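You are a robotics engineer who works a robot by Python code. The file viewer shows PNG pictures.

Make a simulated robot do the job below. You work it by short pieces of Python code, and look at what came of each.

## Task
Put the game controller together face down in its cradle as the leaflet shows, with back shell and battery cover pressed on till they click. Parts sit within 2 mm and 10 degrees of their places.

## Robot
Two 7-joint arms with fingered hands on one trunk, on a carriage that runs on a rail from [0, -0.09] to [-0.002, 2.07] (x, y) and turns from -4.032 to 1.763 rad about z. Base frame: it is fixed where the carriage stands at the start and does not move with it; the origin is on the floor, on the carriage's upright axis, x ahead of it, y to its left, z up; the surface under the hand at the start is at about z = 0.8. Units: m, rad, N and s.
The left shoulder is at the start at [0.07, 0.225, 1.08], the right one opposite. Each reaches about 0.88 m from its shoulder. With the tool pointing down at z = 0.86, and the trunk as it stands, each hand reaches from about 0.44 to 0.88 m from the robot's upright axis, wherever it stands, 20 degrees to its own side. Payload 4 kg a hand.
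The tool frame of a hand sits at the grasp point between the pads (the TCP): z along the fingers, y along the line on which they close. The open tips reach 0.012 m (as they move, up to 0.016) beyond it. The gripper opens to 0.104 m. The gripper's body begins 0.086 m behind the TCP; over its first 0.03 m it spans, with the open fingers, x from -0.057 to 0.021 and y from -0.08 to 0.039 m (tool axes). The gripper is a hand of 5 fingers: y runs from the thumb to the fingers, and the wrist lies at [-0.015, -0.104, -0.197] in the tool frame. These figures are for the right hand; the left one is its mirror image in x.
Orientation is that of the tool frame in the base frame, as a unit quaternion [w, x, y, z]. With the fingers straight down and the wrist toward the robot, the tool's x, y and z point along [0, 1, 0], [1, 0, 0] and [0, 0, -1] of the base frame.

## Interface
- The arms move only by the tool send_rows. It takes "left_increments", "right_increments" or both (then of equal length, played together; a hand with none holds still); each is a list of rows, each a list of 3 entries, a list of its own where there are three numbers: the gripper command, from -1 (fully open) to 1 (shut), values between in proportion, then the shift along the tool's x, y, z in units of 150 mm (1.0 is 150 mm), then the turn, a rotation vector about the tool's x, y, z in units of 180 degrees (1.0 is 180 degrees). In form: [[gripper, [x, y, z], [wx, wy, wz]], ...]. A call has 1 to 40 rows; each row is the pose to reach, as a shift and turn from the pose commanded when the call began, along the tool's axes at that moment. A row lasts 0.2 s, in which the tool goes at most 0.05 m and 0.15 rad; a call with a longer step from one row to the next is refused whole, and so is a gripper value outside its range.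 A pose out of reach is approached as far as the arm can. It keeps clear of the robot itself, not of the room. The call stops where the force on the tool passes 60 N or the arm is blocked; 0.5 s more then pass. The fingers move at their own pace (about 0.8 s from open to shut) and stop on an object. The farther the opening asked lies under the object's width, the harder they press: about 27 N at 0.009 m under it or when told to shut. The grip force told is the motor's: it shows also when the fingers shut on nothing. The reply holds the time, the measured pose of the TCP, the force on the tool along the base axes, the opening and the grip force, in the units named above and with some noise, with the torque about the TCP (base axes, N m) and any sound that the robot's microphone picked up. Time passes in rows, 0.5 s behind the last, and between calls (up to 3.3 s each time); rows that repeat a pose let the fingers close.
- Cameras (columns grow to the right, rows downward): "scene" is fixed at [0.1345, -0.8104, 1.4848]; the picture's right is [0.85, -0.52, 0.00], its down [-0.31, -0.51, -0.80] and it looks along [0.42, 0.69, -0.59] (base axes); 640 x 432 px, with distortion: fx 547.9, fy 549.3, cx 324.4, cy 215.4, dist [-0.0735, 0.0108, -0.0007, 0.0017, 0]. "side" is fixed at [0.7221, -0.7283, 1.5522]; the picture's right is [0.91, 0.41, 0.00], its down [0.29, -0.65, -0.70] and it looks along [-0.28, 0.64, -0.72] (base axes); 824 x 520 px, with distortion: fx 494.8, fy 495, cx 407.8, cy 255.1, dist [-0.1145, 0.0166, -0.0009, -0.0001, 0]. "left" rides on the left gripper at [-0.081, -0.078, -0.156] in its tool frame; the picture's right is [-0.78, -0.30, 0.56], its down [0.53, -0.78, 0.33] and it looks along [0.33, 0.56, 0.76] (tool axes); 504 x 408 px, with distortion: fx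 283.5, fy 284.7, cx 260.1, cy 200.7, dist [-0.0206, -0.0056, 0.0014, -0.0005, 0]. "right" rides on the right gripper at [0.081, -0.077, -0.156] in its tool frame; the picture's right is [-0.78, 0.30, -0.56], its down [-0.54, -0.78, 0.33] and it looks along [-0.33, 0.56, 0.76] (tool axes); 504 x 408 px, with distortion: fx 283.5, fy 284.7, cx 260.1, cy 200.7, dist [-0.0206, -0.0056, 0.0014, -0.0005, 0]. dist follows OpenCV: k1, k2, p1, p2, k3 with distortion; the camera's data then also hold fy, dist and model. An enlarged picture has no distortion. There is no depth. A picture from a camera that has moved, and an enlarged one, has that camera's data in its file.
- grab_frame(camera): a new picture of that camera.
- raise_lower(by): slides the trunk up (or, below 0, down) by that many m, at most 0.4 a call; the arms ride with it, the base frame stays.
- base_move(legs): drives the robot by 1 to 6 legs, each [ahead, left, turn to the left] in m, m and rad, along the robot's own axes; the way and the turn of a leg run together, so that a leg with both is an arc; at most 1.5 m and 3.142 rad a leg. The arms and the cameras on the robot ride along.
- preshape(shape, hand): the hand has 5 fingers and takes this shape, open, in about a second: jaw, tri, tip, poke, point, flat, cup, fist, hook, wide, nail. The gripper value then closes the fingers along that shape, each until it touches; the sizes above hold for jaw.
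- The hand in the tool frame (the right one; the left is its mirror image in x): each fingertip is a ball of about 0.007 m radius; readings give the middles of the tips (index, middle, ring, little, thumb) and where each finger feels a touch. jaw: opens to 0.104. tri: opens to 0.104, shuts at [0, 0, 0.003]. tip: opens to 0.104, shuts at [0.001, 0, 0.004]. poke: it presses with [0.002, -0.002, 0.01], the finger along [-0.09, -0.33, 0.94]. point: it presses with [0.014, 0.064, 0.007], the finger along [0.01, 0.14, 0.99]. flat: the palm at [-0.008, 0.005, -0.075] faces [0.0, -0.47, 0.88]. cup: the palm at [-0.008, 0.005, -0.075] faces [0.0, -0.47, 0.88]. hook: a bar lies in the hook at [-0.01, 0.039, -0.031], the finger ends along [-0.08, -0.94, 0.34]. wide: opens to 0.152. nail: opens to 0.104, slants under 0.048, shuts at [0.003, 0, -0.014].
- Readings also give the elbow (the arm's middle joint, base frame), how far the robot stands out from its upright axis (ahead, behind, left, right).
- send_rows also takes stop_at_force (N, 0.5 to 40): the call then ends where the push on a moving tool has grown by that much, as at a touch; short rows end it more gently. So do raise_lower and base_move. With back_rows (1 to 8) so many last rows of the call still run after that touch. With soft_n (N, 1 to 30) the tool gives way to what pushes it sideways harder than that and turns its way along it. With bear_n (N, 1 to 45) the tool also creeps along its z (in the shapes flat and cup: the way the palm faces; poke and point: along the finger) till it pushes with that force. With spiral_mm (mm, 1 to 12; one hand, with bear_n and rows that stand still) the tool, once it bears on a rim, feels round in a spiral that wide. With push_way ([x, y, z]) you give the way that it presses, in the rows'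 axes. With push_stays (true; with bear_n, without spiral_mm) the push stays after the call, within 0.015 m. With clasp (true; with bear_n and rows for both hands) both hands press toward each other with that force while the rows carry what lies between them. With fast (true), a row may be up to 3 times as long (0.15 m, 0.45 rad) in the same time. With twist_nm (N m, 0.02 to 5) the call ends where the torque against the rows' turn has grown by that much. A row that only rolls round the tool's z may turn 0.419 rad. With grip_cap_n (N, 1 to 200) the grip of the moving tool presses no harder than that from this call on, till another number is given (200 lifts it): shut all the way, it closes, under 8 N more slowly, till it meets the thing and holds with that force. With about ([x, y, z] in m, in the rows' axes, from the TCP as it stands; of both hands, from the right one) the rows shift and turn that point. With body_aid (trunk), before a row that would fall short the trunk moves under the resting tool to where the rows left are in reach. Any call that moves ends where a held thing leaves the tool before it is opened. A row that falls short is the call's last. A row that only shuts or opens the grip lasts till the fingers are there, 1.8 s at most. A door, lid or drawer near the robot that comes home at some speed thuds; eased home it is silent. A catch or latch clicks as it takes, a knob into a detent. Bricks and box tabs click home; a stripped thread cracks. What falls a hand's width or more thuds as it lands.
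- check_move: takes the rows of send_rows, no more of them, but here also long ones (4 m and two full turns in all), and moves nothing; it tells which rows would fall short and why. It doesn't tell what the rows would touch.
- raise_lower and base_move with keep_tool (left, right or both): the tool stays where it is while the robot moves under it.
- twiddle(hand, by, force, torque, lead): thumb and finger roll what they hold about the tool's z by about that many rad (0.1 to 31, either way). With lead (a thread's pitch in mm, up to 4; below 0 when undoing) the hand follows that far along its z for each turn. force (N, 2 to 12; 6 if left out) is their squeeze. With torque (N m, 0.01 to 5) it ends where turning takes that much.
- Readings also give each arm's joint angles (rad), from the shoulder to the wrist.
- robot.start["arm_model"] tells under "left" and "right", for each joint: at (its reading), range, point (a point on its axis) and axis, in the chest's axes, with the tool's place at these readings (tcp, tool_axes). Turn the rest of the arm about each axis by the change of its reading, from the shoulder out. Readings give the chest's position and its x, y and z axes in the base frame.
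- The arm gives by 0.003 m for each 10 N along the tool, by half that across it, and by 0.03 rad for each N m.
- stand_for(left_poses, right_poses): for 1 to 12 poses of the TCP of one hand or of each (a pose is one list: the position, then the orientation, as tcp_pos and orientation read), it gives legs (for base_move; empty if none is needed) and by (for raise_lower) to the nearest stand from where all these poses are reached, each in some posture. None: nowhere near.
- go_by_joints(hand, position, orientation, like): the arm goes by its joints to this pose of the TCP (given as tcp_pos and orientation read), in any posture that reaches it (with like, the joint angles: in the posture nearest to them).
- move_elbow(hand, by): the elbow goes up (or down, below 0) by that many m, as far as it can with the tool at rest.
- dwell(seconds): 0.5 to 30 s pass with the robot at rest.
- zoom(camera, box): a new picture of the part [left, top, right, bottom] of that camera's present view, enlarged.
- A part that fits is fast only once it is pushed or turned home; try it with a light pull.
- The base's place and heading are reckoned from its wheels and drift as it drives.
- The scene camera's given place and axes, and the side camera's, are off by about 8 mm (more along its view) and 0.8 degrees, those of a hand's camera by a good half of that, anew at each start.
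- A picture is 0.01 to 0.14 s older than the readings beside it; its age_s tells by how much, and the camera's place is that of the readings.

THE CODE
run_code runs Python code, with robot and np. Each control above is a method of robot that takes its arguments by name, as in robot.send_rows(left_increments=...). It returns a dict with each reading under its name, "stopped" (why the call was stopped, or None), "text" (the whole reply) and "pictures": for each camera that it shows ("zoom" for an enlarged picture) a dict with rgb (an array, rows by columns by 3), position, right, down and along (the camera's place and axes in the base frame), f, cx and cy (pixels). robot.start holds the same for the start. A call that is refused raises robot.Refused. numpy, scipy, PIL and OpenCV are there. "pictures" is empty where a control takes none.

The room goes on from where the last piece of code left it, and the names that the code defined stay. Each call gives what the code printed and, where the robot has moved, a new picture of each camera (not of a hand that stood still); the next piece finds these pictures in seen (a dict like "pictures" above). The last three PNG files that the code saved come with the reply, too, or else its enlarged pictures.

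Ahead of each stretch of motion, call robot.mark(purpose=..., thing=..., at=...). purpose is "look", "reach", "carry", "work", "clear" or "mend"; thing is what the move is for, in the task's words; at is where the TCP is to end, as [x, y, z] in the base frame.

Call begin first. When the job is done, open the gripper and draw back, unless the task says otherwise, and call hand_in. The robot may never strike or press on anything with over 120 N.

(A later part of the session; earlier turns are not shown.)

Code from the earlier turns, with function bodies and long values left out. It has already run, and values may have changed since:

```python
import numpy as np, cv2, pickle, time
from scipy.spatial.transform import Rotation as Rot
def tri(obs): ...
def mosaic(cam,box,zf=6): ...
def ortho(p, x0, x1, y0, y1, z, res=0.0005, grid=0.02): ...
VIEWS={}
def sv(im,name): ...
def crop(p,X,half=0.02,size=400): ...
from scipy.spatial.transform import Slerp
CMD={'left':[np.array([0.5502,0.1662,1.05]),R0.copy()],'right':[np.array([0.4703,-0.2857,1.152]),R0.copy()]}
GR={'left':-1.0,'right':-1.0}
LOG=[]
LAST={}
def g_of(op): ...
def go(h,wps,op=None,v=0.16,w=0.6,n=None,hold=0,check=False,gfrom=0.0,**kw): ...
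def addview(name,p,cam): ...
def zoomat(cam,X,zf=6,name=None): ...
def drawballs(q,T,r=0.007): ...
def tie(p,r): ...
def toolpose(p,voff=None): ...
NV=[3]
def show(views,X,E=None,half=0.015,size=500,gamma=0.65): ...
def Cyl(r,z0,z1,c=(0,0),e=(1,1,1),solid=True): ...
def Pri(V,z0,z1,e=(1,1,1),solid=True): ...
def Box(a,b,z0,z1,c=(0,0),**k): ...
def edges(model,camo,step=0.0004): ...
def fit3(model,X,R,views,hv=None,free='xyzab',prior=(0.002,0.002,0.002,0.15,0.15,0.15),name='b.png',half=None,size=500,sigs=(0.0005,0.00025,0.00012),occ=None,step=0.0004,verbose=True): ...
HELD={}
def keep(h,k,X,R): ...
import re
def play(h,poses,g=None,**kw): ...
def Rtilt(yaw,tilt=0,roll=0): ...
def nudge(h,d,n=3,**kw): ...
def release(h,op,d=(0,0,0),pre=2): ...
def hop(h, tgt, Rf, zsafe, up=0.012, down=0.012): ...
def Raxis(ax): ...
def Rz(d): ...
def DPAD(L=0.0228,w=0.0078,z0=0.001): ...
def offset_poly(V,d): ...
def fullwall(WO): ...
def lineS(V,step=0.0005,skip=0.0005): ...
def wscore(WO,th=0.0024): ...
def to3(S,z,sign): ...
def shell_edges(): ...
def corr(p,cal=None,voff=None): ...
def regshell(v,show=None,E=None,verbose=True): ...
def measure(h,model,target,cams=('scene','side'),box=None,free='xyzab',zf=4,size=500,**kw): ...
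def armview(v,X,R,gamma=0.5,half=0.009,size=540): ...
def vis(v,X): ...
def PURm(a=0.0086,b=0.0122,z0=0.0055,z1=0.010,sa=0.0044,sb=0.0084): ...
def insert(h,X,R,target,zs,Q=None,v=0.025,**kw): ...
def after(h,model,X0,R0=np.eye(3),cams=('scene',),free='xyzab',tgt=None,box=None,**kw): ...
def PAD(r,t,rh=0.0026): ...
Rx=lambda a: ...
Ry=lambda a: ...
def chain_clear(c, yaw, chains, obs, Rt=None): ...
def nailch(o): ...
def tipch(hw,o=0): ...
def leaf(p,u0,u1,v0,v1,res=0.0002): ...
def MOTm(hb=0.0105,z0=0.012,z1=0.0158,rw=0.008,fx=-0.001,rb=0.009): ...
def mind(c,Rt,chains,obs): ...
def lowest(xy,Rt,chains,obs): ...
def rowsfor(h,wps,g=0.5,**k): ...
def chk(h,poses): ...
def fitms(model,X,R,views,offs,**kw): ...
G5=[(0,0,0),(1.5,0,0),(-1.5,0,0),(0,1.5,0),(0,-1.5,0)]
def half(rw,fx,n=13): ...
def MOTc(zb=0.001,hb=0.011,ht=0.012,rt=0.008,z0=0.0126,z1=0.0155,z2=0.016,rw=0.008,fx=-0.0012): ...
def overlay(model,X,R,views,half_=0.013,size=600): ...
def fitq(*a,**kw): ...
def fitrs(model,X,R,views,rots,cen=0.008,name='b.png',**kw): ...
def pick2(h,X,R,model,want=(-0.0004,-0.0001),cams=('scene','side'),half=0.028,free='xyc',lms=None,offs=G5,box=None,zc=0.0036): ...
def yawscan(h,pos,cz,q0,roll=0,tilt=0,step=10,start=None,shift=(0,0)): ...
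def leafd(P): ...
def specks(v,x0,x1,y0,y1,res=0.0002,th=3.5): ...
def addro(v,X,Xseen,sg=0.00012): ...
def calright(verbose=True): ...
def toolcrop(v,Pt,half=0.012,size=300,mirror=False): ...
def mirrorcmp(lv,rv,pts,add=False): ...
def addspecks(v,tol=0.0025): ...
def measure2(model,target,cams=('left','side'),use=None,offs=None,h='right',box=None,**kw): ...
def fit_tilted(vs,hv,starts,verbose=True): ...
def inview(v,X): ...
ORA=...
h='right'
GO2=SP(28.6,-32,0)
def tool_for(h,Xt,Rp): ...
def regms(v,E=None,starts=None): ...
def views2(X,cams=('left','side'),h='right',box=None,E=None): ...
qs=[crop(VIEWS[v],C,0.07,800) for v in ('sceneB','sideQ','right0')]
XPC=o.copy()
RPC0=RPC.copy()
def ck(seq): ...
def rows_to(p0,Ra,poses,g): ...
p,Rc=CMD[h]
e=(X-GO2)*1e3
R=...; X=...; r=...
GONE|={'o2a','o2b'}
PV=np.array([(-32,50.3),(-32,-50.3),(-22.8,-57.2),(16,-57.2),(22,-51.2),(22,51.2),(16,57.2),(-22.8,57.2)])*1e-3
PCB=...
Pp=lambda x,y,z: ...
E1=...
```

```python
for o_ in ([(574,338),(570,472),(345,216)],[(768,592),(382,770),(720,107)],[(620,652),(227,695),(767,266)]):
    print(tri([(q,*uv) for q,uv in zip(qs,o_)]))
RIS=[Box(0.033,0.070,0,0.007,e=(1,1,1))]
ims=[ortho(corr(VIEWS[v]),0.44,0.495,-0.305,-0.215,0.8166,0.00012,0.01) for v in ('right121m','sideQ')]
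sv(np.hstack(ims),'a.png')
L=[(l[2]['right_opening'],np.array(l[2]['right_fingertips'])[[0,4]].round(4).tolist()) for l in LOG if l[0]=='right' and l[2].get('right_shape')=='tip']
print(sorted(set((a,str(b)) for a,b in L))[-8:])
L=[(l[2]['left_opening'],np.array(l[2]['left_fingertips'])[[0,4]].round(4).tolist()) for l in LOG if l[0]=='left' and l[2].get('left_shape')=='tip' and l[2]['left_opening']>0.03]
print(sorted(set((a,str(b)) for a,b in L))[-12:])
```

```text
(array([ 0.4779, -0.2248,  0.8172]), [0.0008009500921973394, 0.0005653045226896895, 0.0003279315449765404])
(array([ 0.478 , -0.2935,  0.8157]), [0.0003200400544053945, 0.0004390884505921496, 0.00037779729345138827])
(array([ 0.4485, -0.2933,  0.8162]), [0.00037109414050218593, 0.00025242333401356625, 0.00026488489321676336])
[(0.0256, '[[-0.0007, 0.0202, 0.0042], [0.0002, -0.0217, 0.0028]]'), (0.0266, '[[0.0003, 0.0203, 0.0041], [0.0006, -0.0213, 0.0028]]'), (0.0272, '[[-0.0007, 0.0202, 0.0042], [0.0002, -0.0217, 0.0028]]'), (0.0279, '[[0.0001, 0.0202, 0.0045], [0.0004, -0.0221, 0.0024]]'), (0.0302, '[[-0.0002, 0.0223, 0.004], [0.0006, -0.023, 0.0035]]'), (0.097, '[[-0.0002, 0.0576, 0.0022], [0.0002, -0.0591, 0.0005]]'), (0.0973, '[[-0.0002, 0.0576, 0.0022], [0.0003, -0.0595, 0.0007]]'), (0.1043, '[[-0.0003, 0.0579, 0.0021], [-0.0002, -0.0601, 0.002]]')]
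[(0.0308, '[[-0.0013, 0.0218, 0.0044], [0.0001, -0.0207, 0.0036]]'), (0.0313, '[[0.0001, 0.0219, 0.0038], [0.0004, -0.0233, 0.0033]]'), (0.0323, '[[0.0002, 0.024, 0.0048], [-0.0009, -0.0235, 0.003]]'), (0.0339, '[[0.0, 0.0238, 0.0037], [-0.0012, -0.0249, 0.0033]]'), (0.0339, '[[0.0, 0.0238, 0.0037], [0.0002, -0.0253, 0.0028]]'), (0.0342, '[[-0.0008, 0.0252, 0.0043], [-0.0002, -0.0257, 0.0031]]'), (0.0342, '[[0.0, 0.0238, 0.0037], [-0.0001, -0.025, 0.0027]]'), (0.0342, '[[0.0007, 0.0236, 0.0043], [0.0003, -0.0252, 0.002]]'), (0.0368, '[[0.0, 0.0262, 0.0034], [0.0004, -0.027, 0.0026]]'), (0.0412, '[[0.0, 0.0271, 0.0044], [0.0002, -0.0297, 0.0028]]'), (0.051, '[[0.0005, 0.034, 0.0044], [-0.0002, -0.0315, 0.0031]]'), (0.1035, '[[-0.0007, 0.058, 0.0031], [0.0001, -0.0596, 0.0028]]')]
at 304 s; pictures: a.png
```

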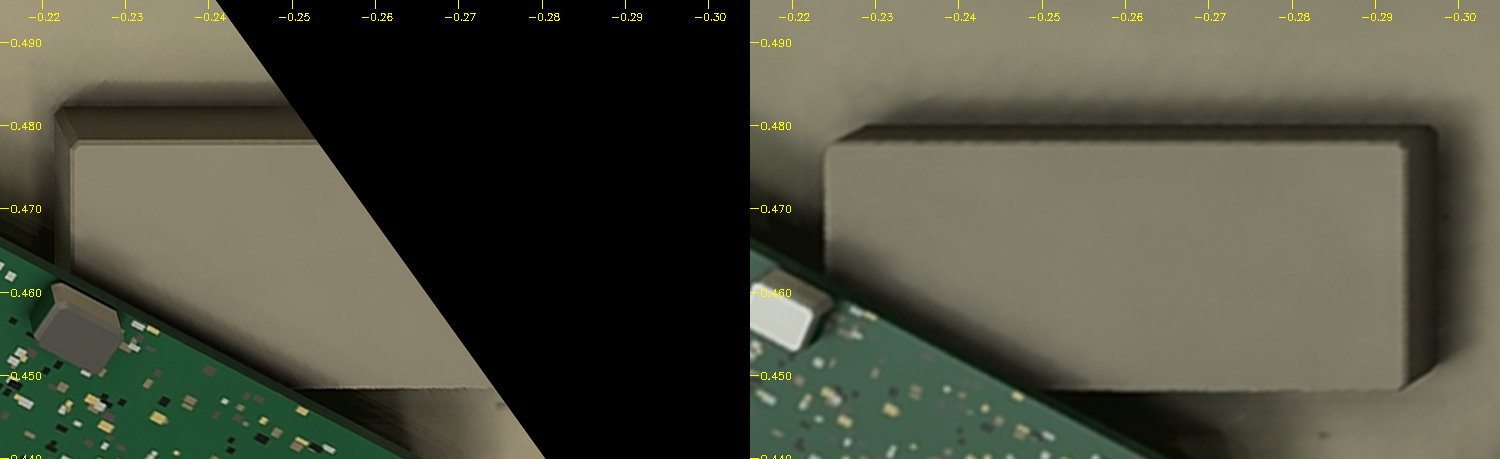

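```python
ux=np.r_[RPC0[:2,0],0]; ux/=np.linalg.norm(ux); yawP=np.degrees(np.arctan2(ux[1],ux[0])); NE=Pp(-32,0,-1.6); print(NE,yawP)
RP=Rtilt(yawP+180,5.7,0)
IDX=NE*[1,1,0]+ux*0.0079+[0,0,0.8096+0.0093]
fin=IDX-RP@[0,0.0285,0.0043]; print('final tcp',fin,'thumb z',(fin+RP@[0,-0.029,0.0028])[2]-0.8096)
tgt=fin-ux*0.0045+[0,0,0.002]
robot.mark(purpose='reach',thing='circuit board',at=[float(v) for v in tgt])
W=hop(h,tgt,RP,0.872,up=0.016,down=0.016)
r=go(h,W,op=0.057,gfrom=0.25,hold=1,check=True)
r=LAST['r']; k=NV[0]; NV[0]+=1; hv=h+str(k)
p_=addview(hv,mosaic(h,[90,90,400,408],4),h); tie(p_,r)
for c in ('scene','side'): zoomat(c,XPC,6,c+str(k))
Xh,Rh=fitms(PCB,XPC,RPC0,[hv],G5,hv=hv,free='xyzc',name='b.png',size=800,step=0.0007)
print('seen-known',((Xh-XPC)*1e3).round(2))
t,Rt=toolpose(p_); T=t+p_['tips']@Rt.T
print('tips in pcb frame',((T[[0,4]]-Xh)@Rh*1e3).round(2),'heights',((T[[0,4],2]-(Xh-XPC)[2]-0.8096)*1e3).round(2))
ims=[]
for v in [hv,'scene'+str(k),'side'+str(k)]:
    q=crop(VIEWS[v],t+Rt@[0,0,0.004],0.048,600); q['rgb']=(255*(q['rgb']/255.)**0.7).astype(np.uint8); ims.append(drawballs(q,T[[0,4]]))
sv(np.hstack(ims),'a.png')
```

```text
[ 0.4162 -0.1999  0.8099] -27.6810695042193
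final tcp [ 0.4479 -0.2166  0.826 ] thumb z 0.01650346896520105
t=306.7 right cmd [ 0.4439 -0.2145  0.828 ] yaw 152.3 meas-cmd mm [ 1.1  0.8 -0.4] rot mrad [0.1 1.9 2.7] F [0.3, -0.5, 0.4] open 0.0546 grip 0.0 stopped None 
    tips mm [ 0.7 35.1  4. ] [  0.2 -35.9   2.8] q [1.26, 0.752, -1.77, 1.518, 1.894, -1.344, -1.998] chest z 1.2495
[(2.46, [0.2, 1.1, -1.0]), (2.46, [0.2, 1.1, -1.0]), (2.46, [0.1, 1.1, -1.1]), (2.46, [0.2, 1.1, -1.0]), (2.45, [0.2, 1.1, -1.0])]
fit X [ 0.444  -0.2133  0.8159] axis [-0.15   0.083  0.985] tilt 9.8 yaw -27.8 scores [(606, 2.46)]
seen-known [ 0.15  1.12 -1.04]
tips in pcb frame [[-32.39  -0.68  10.  ]
 [ 38.49   0.06   5.74]] heights [11.65 19.57]
at 307 s; pictures: scene, right, side, b.png, a.png
```

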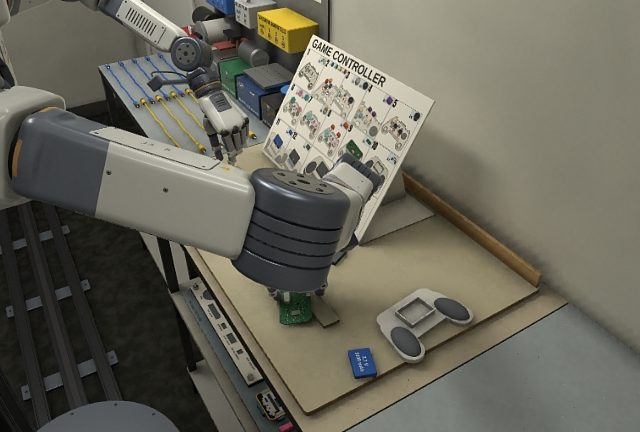

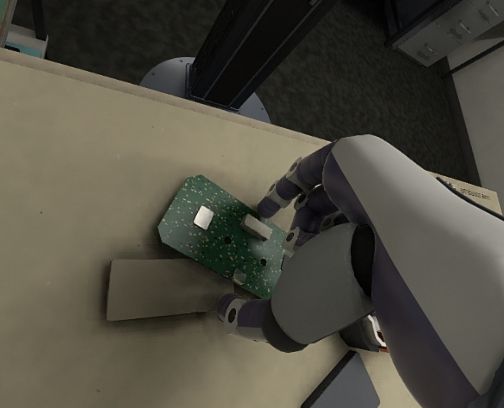

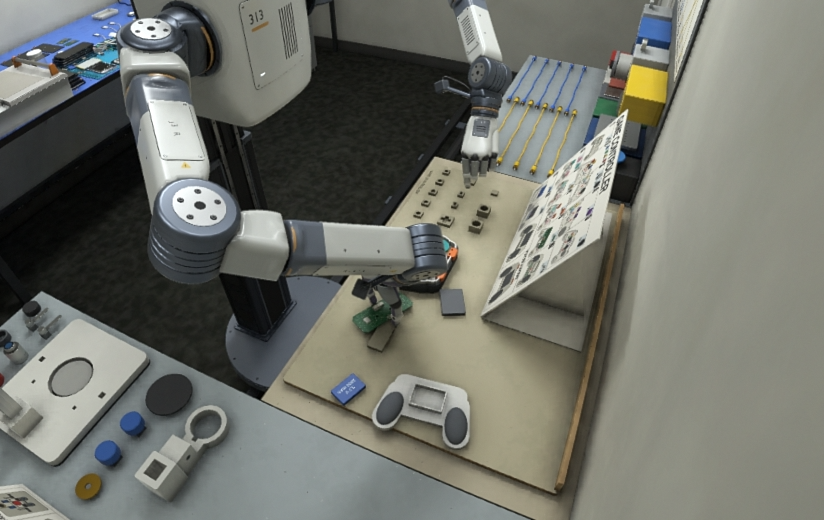

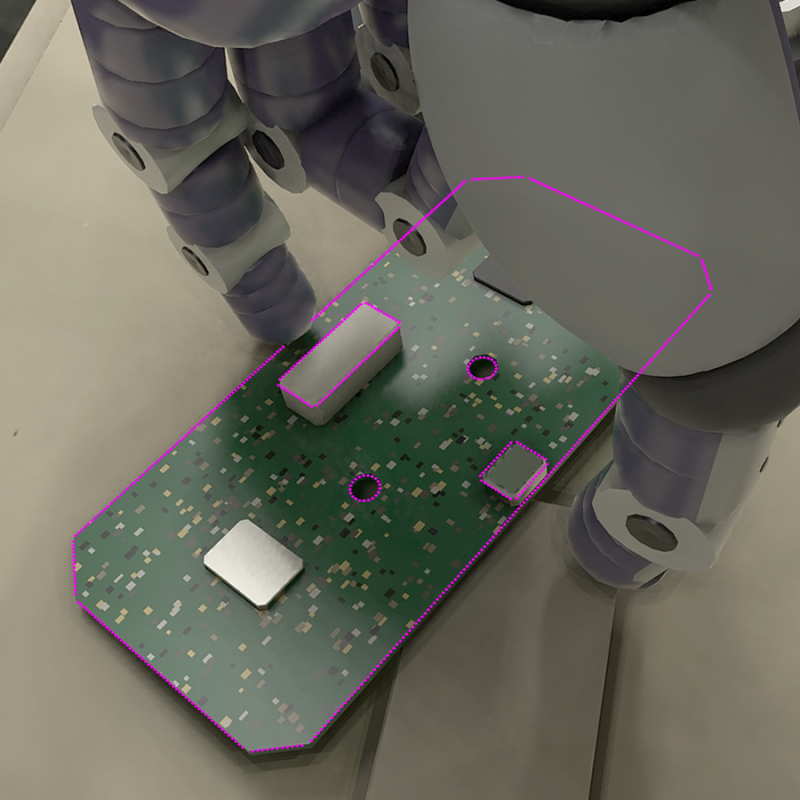

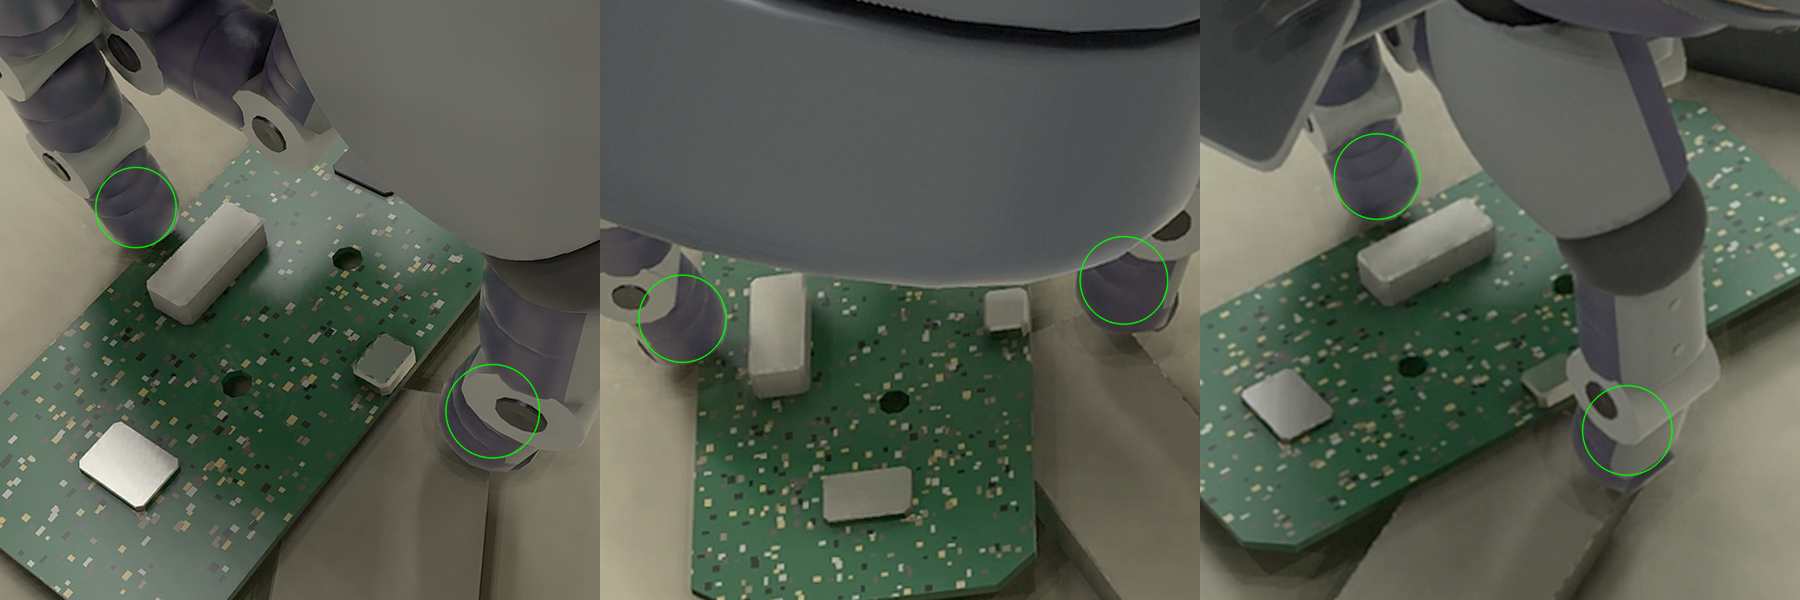

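```python
p,Rc=CMD[h]; uy=np.cross([0,0,1.],ux)
a=p+ux*0.002+uy*0.0002+[0,0,-0.0010]; b=p+ux*0.004+uy*0.0003+[0,0,-0.0018]; c_=b+[0,0,-0.0005]
r=play(h,[(a,Rc),(b,Rc),(c_,Rc),(c_,Rc)],[GR[h],GR[h],g_of(0.036),g_of(0.036)],grip_cap_n=2.5)
r=LAST['r']; k=NV[0]; NV[0]+=1; hv=h+str(k)
p_=addview(hv,mosaic(h,[130,140,320,360],3),h); tie(p_,r)
for c in ('scene','side'): zoomat(c,XPC+ux*0.005,6,c+str(k))
X0=XPC+ux*0.006; R0_=Rz(yawP)@Ry(-11.5)
X,R=fitms(PCB,X0,R0_,['scene'+str(k),'side'+str(k)],[tuple(ux*s) for s in (0,-3,-6,2)],hv=hv,free='xyzabc',name='b.png',size=700,step=0.0007)
print('moved',((X-XPC)*1e3).round(2),Rot.from_matrix(R).as_euler('ZYX',degrees=True).round(1))
t,Rt=toolpose(p_); T=t+p_['tips']@Rt.T
print('tips in pcb frame',((T[[0,4]]-X)@R*1e3).round(2))
ims=[]
for v in [hv,'scene'+str(k),'side'+str(k)]:
    q=crop(VIEWS[v],t+Rt@[0,0,0.004],0.042,600); q['rgb']=(255*(q['rgb']/255.)**0.7).astype(np.uint8); ims.append(drawballs(q,T[[0,4]]))
sv(np.hstack(ims),'a.png')
```

```text
t=308.5 right cmd [ 0.4476 -0.2161  0.8257] yaw 152.3 meas-cmd mm [-1.   1.9 -1.3] rot mrad [0.1 1.9 2.7] F [-0.8, -0.4, 1.9] open 0.0429 grip 2.5 stopped None 
    tips mm [-0.2 27.2  4.4] [ -0.3 -31.9   3.2] q [1.255, 0.744, -1.766, 1.499, 1.894, -1.349, -2.011] chest z 1.2496
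    >> right_touch: [[-0.0027, 0.028, 0.0109], -, -, -, [0.0013, -0.0279, 0.0081]]
[(2.17, [-0.2, -2.4, 0.7]), (2.17, [-0.2, -2.4, 0.7]), (2.16, [-0.2, -2.4, 0.6]), (1.1, [-3.6, 2.3, 0.3])]
fit X [ 0.449  -0.2196  0.8176] axis [-0.172  0.117  0.978] tilt 12.0 yaw -32.3 scores [(551, 1.93), (464, 2.45)]
moved [ 5.09 -5.19  0.69] [-32.3 -12.   -0.4]
tips in pcb frame [[-30.37   1.35   6.57]
 [ 28.29   6.33   1.17]]
at 309 s; pictures: scene, right, side, b.png, a.png
```

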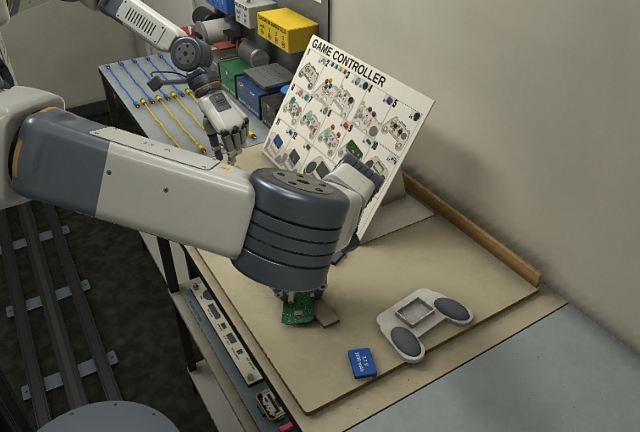

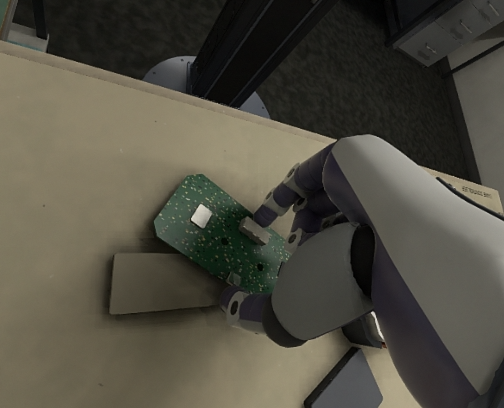

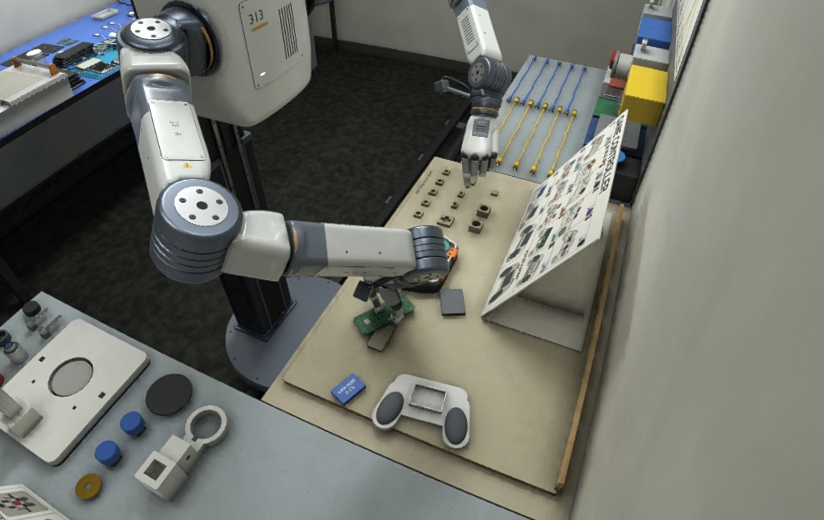

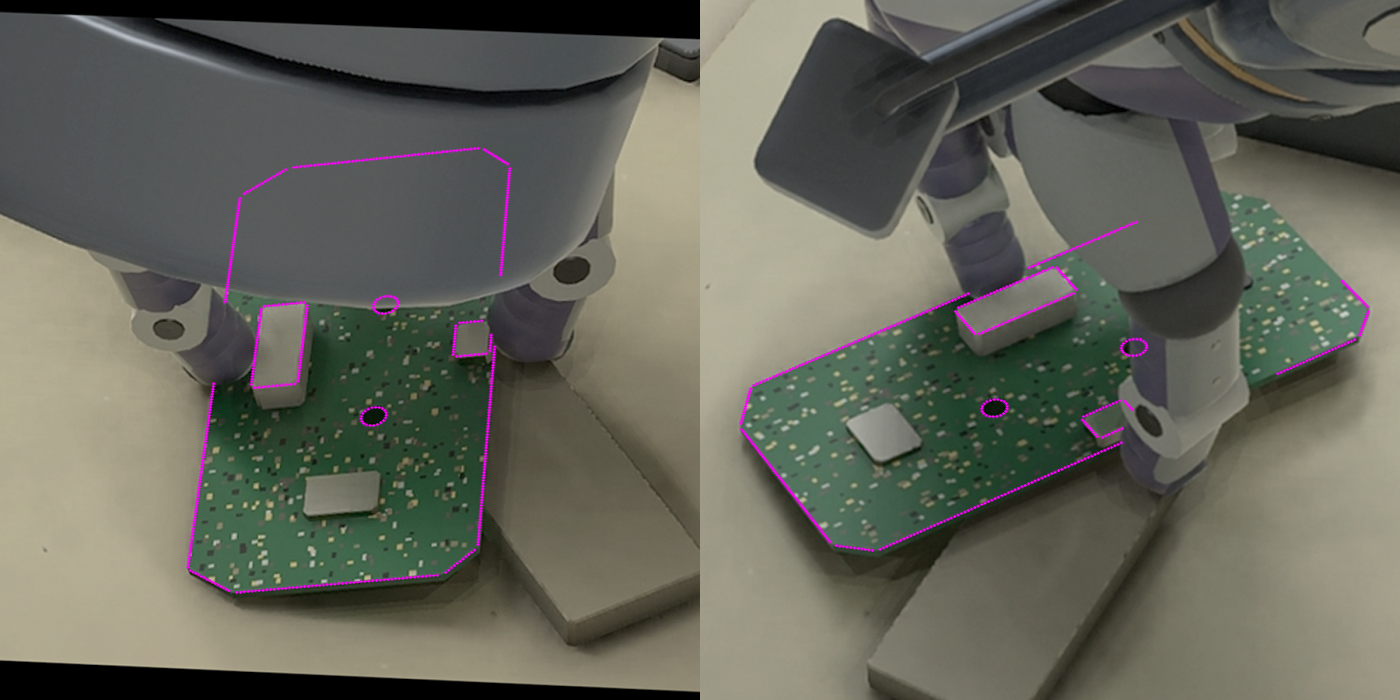

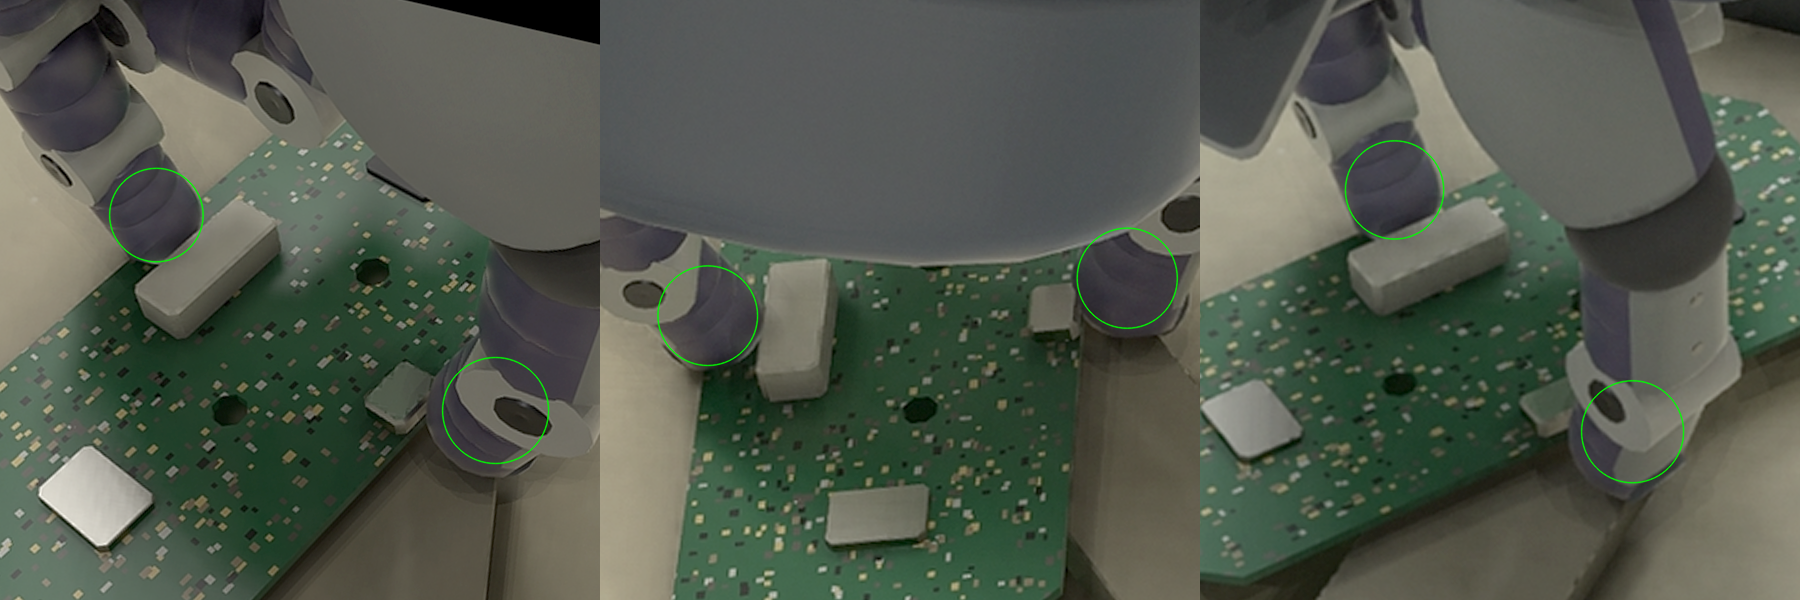

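```python
print(r['text'][:1200])
Xs,Rs=X.copy(),R.copy()
Xh,Rh=fitms(PCB,Xs,Rs,[hv],G5+[(1,2,0),(-1,2,0)],hv=hv,free='xyc',name='b.png',size=900,step=0.0006,half=0.045)
print('seen-stereo',((Xh-Xs)*1e3).round(2),Rot.from_matrix(Rh).as_euler('ZYX',degrees=True).round(1))
print('tips in pcb frame',((T[[0,4]]-Xh)@Rh*1e3).round(2))
tc=t+np.array([[-0.0027, 0.028, 0.0109],[0.0013, -0.0279, 0.0081]])@Rt.T; print('touch',((tc-Xh)@Rh*1e3).round(2))
zs=[zoomat(c,Xs+Rs@[x,0.002,0.003],6) for c in ('scene',) for x in (-0.024,0.022)]
sv(np.hstack([show([zs[0]],Xs+Rs@[-0.025,0,0.003],half=0.015,size=600),show([zs[1]],Xs+Rs@[0.024,0.002,0.002],half=0.015,size=600),show([hv],Xh+Rh@[0.024,0.002,0.002],half=0.015,size=600)]),'a.png')
```

```text
time_s: 308.5
left_tcp_pos: [0.4767, 0.1584, 0.8877]
left_orientation: [0.002, 0.995, 0.102, -0.002]
left_ft_force: [0.2, -0.5, -0.6]
left_ft_torque: [-0.01, -0.02, -0.04]
left_opening: 0.0251
left_gripper_force: 0.0
left_shape: tip
left_fingertips: [[0.0005, 0.0202, 0.004], [0.0084, -0.0036, -0.0479], [0.0246, -0.0072, -0.0556], [0.0358, -0.0087, -0.0627], [0.0002, -0.02, 0.0028]]
left_joint angles: [1.534, 0.916, -2.04, 1.822, 1.908, -0.543, -0.77]
left_elbow: [0.2904, 0.4832, 1.2352]
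right_tcp_pos: [0.4466, -0.2142, 0.8244]
right_orientation: [0.025, -0.518, 0.854, -0.042]
right_ft_force: [-0.8, -0.4, 1.9]
right_ft_torque: [-0.03, 0.03, 0.03]
right_opening: 0.0429
right_gripper_force: 2.5
right_shape: tip
right_fingertips: [[-0.0002, 0.0272, 0.0044], [-0.0095, -0.0023, -0.0517], [-0.0249, -0.007, -0.0589], [-0.0358, -0.0074, -0.0654], [-0.0003, -0.0319, 0.0032]]
right_touch: [[-0.0027, 0.028, 0.0109], -, -, -, [0.0013, -0.0279, 0.0081]]
right_joint angles: [1.255, 0.744, -1.766, 1.499, 1.894, -1.349, -2.011]
right_elbow: [0.3202, -0.439, 1.1647]
right joints allow a turn about the tool's z of: [1.396, -1.92]
trunk travel left (down, up): [-0.744, 0.196]
robot x, y, heading: [-0.
[(1.99, [-0.4, 0.4, 0.0]), (1.95, [-0.4, 0.4, 0.0]), (1.93, [-0.4, 0.4, 0.0]), (1.91, [-0.4, 0.4, 0.0]), (1.87, [-0.4, 0.4, 0.0]), (1.87, [-0.4, 0.4, 0.0]), (1.82, [-0.4, 0.5, 0.0])]
fit X [ 0.4486 -0.2192  0.8176] axis [-0.171  0.118  0.978] tilt 12.0 yaw -32.6 scores [(582, 1.92)]
seen-stereo [-0.41  0.4   0.  ] [-32.6 -12.   -0.4]
tips in pcb frame [[-29.83   1.05   6.45]
 [ 28.79   6.38   1.06]]
touch [[-31.57   3.56   0.14]
 [ 24.42   4.49  -3.4 ]]
at 309 s; pictures: b.png, a.png
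```

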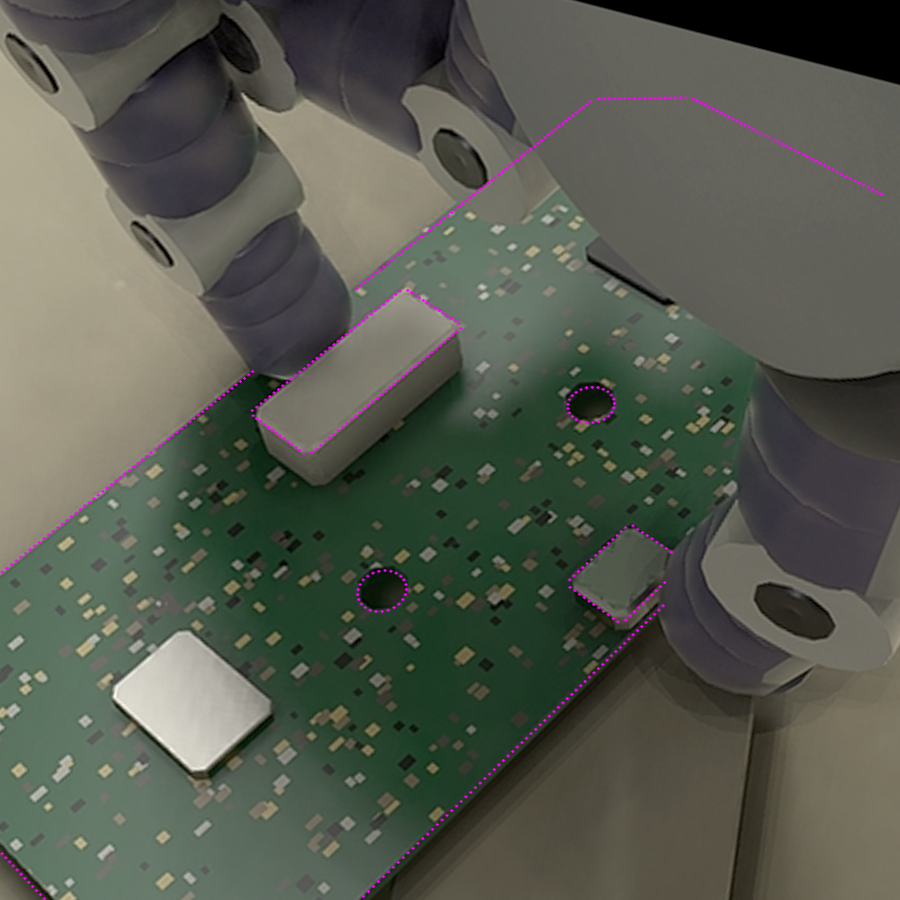

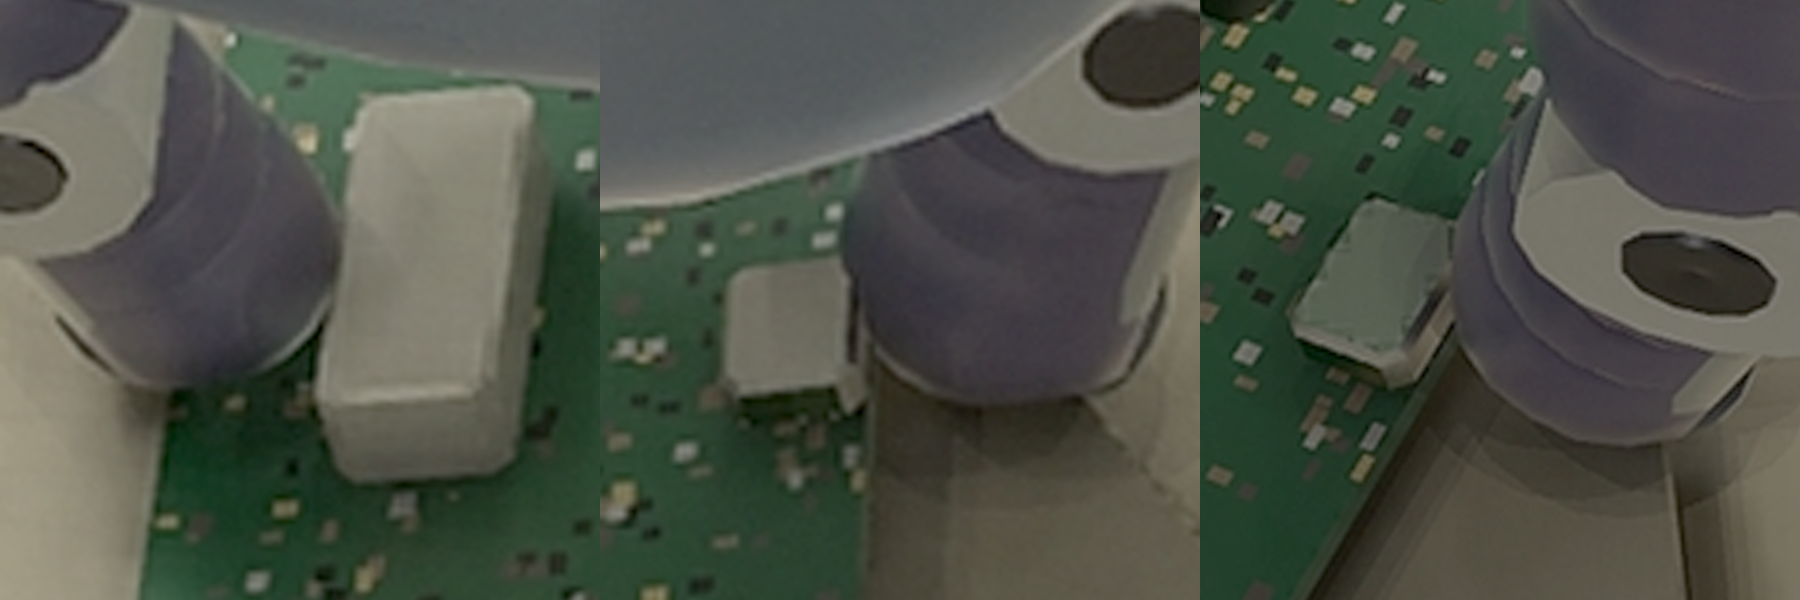

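```python
p,Rc=CMD[h]
Ti,Tt=T[0],T[4]
Di=Xh+Rh@[-0.0294,0,0.0070]; Dt=Xh+Rh@[0.0290,0,0.0028]
a_=(Tt-Ti)/np.linalg.norm(Tt-Ti); b_=(Dt-Di)/np.linalg.norm(Dt-Di)
Q=Rot.align_vectors([b_,[0,0,1.]],[a_,[0,0,1.]],weights=[100,1])[0].as_matrix()
print(Rot.from_matrix(Q).as_rotvec(degrees=True).round(2))
mid=(Ti+Tt)/2; dmid=(Di+Dt)/2-mid; print(dmid*1e3)
pn=p+dmid+(Q-np.eye(3))@(t-mid); Rn=Q@Rc
uxh=Rh[:,0]
robot.mark(purpose='reach',thing='circuit board',at=[float(v) for v in pn])
sl=Slerp([0,1],Rot.from_matrix([Rc,Rn]))
go_=g_of(0.051)
rows=[(p+[0,0,0.0008],Rc),(p+(pn-p)*0.5+[0,0,0.0012],sl(0.5).as_matrix()),(pn+[0,0,0.0008],Rn),(pn+[0,0,0.0002],Rn),(pn,Rn),(pn,Rn),(pn,Rn)]
r=play(h,rows,[go_]*5+[g_of(0.036)]*2,grip_cap_n=2.5)
r=LAST['r']; k=NV[0]; NV[0]+=1; hv=h+str(k)
p_=addview(hv,mosaic(h,[130,140,320,360],3),h); tie(p_,r)
for c in ('scene','side'): zoomat(c,Xs,6,c+str(k))
X,R=fit3(PCB,Xs,Rs,['scene'+str(k),'side'+str(k)],hv=hv,free='xyzabc',name=None,step=0.0007)
print('moved',((X-Xs)*1e3).round(2),Rot.from_matrix(R).as_euler('ZYX',degrees=True).round(1))
Xs,Rs=X.copy(),R.copy()
Xh,Rh=fitms(PCB,Xs,Rs,[hv],G5,hv=hv,free='xyc',name='b.png',size=800,step=0.0006,half=0.045)
t,Rt=toolpose(p_); T=t+p_['tips']@Rt.T
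print('seen-stereo',((Xh-Xs)*1e3).round(2),'tips in pcb frame',((T[[0,4]]-Xh)@Rh*1e3).round(2))
def touches(r,h='right'):
    m=re.search(h+r'_touch: (.*)',r['text'])
    return eval(m.group(1).replace('-,','None,').replace(', -]',', None]')) if m else [None]*5
print([None if c is None else ((t+Rt@np.array(c)-Xh)@Rh*1e3).round(1) for c in touches(r)])
zs=[zoomat(c,Xs+Rs@[x,0.002,0.003],6) for c in ('scene',) for x in (-0.024,0.022)]
sv(np.hstack([show([zs[0]],Xs+Rs@[-0.025,0,0.003],half=0.015,size=600),show([zs[1]],Xs+Rs@[0.024,0.002,0.002],half=0.015,size=600),show([hv],Xh+Rh@[0.024,0.002,0.002],half=0.015,size=600)]),'a.png')
```

```text
[-0.6  -1.03 -5.19]
[-1.9407 -3.1594  1.2084]
t=311.2 right cmd [ 0.4457 -0.219   0.8269] yaw 147.1 meas-cmd mm [ 0.5  2.  -0.8] rot mrad [-1.3  1.1  1.9] F [-0.4, 0.2, 1.8] open 0.0426 grip 1.8 stopped None 
    tips mm [ 0.2 29.7  4.2] [  0.4 -29.4   2.4] q [1.286, 0.782, -1.799, 1.55, 1.902, -1.285, -1.925] chest z 1.2474
    >> left_mean force: [-0.03, 0.14, 0.08] | right_mean force: [0.14, 0.25, 0.89] | right_touch: [[-0.0021, 0.0298, 0.0116], -, -, -, [0.0002, -0.0227, 0.004]]
fit X [ 0.4482 -0.2193  0.8175] axis [-0.167  0.115  0.979] tilt 11.7 yaw -32.3 scores [(533, 1.73), (437, 2.62)]
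moved [-0.77  0.34 -0.08] [-32.3 -11.7  -0.4]
[(1.99, [0.5, 1.4, 0.0]), (1.95, [0.5, 1.4, 0.0]), (1.92, [0.5, 1.3, 0.0]), (1.88, [0.5, 1.3, 0.0]), (1.86, [0.5, 1.3, 0.0])]
fit X [ 0.4487 -0.218   0.8175] axis [-0.167  0.116  0.979] tilt 11.7 yaw -32.7 scores [(552, 1.85)]
seen-stereo [0.49 1.32 0.  ] tips in pcb frame [[-30.69  -0.98   7.74]
 [ 28.35  -1.23   4.5 ]]
[array([-31.4,   1.4,   0.4]), None, None, None, array([21.5, -1. ,  3.5])]
at 311 s; pictures: scene, right, side, b.png, a.png
```

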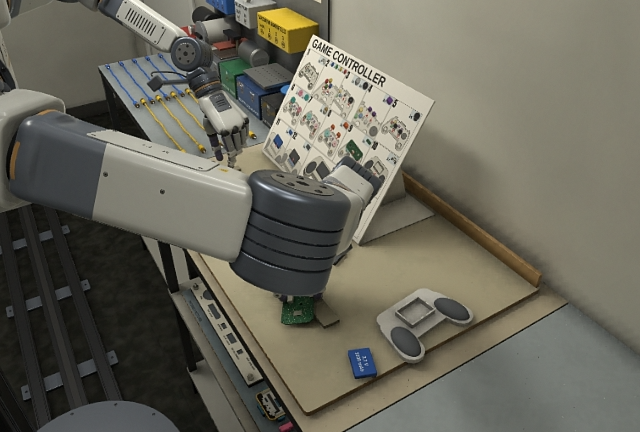

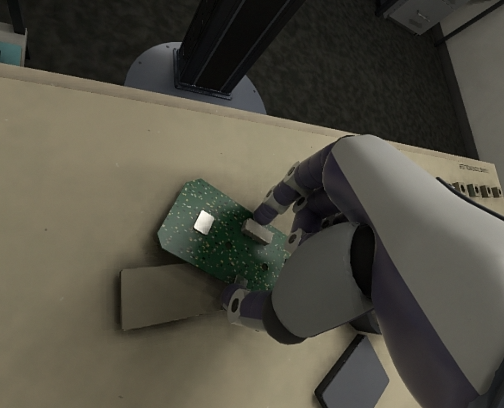

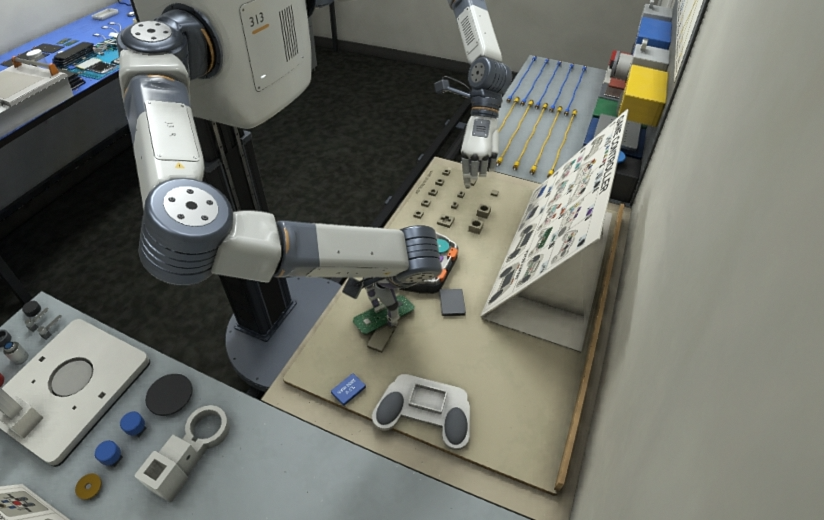

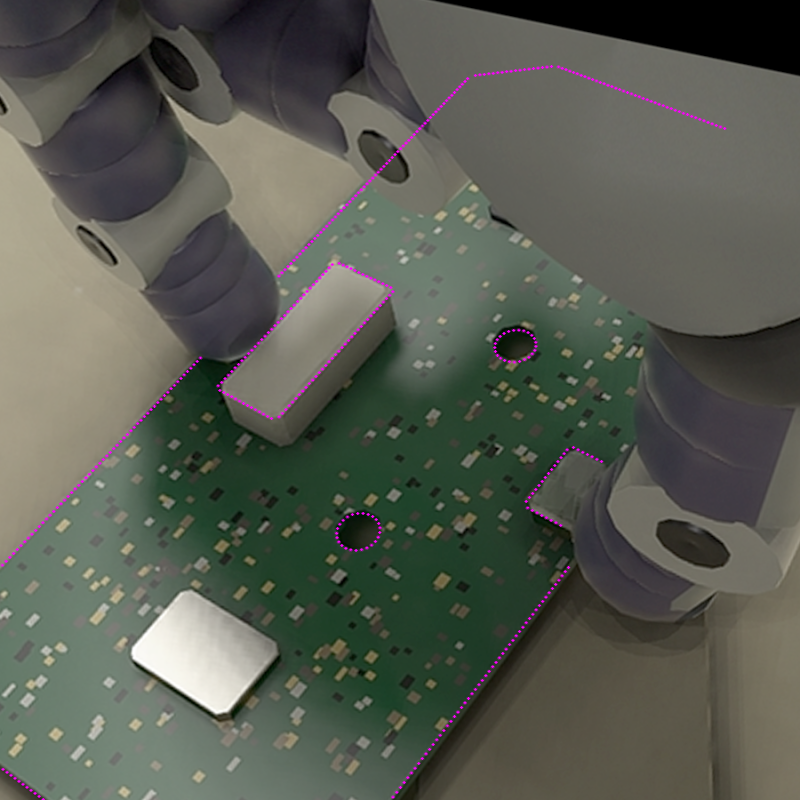

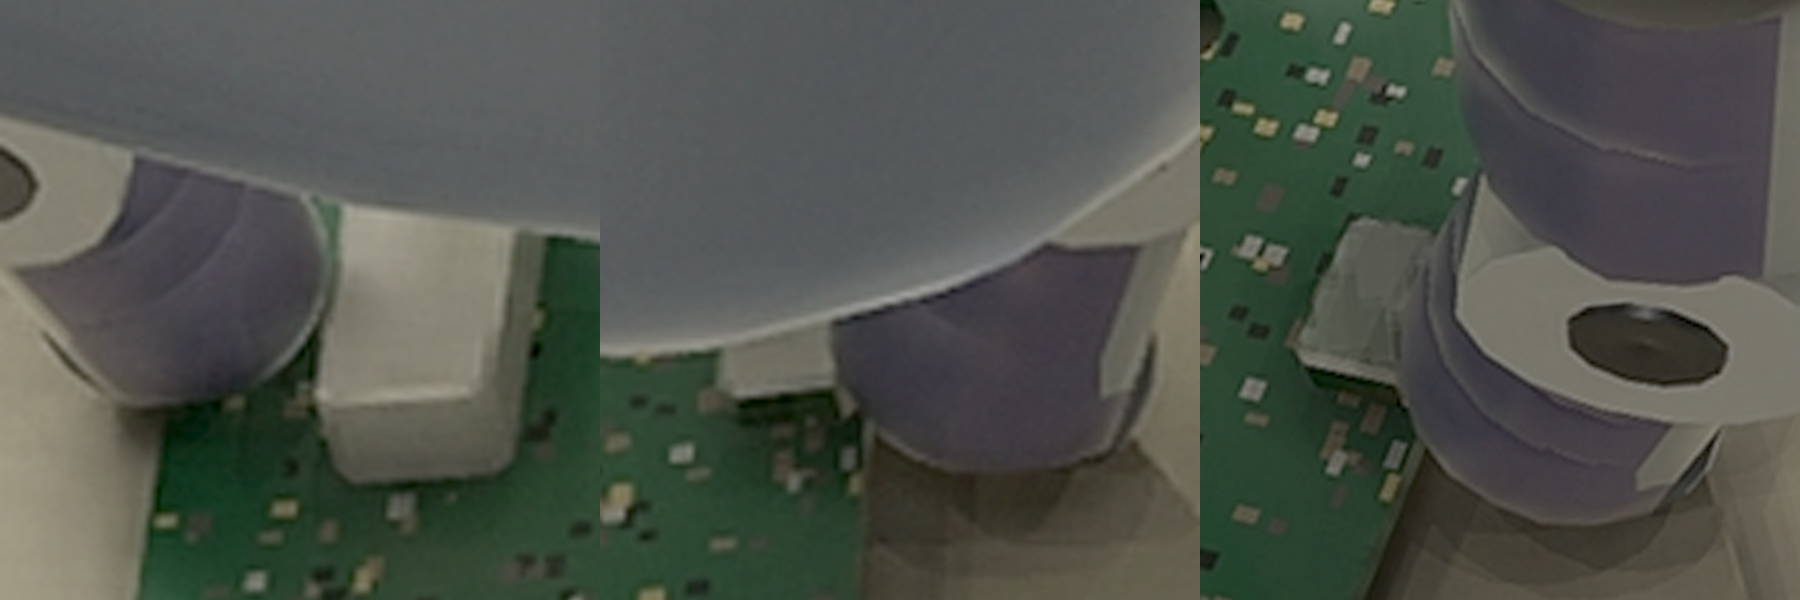

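```python
keep(h,k,Xh,Rh); H0=[a.copy() for a in HELD[h]]
p,Rc=CMD[h]
robot.mark(purpose='carry',thing='circuit board onto its two posts',at=[0.478,-0.064,0.850])
r=play(h,[(p+[0,0,z*1e-3],Rc) for z in (1,3,6,8)],1.0,grip_cap_n=3.0)
def inhand(model,box,zf=3,free='xyzabc',offs=None,cams=(),**kw):
    r=LAST['r']; k=NV[0]; NV[0]+=1; hv=h+str(k)
    p_=addview(hv,mosaic(h,box,zf),h); tie(p_,r); t,Rt=toolpose(p_); X=t+Rt@HELD[h][0]; R=Rt@HELD[h][1]
    for c in cams: zoomat(c,X,4,c+str(k))
    vs=[hv]+[c+str(k) for c in cams]
    X,R=fitms(model,X,R,vs,offs or [(0,0,0),(0,0,-2),(0,0,-5)],hv=hv,free=free,**kw)
    old=HELD[h]; keep(h,k,X,R)
    print('in tool',(HELD[h][0]*1e3).round(2),'change',((HELD[h][0]-old[0])*1e3).round(2),'turn deg (tool axes)',Rot.from_matrix(HELD[h][1]@old[1].T).as_rotvec(degrees=True).round(2))
    print('pose',X,Rot.from_matrix(R).as_euler('ZYX',degrees=True).round(1),'tips in part',((t+p_['tips'][[0,4]]@Rt.T-X)@R*1e3).round(1),'touch',[((t+Rt@np.array(c)-X)@R*1e3).round(1) for c in touches(r) if c is not None])
    return X,R
X,R=inhand(PCB,[140,150,320,340],size=800,step=0.0007,half=0.062)
```

```text
t=312.9 right cmd [ 0.4457 -0.219   0.8343] yaw 147.1 meas-cmd mm [-1.   0.4  0. ] rot mrad [-2.2  2.9  1.8] F [0.1, 0.1, 0.8] open 0.0256 grip 0.1 stopped stopped in row 4 (right hand): the held thing left the tool; the commanded pose is now the measured one 
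    tips mm [ 0.2 19.8  4. ] [ -0.2 -20.8   3.1] q [1.299, 0.791, -1.792, 1.569, 1.904, -1.295, -1.913] chest z 1.2474
    >> right_touch: [[0.0029, 0.0216, 0.012], -, -, -, -] | stopped in row 4 (right hand): the held thing left the tool; the commanded pose is now the measured one
[(2.71, [0.8, 0.3, -8.3]), (2.21, [2.6, -1.6, -1.8]), (2.06, [1.2, -1.4, -5.0])]
fit X [ 0.4485 -0.2188  0.8169] axis [-0.15   0.094  0.984] tilt 10.2 yaw -32.2 scores [(398, 2.72)]
in tool [-1.57 -0.95 17.99] change [-0.81  0.59  8.69] turn deg (tool axes) [-1.56 -0.62 -0.56]
pose [ 0.4485 -0.2188  0.8169] [-32.2 -10.2   0. ] tips in part [[-19.9  -1.5  15.2]
 [ 20.7  -1.5  13.7]] touch [array([-22.2,  -4.2,   7.3])]
at 313 s; pictures: scene, right, side, b.png
```

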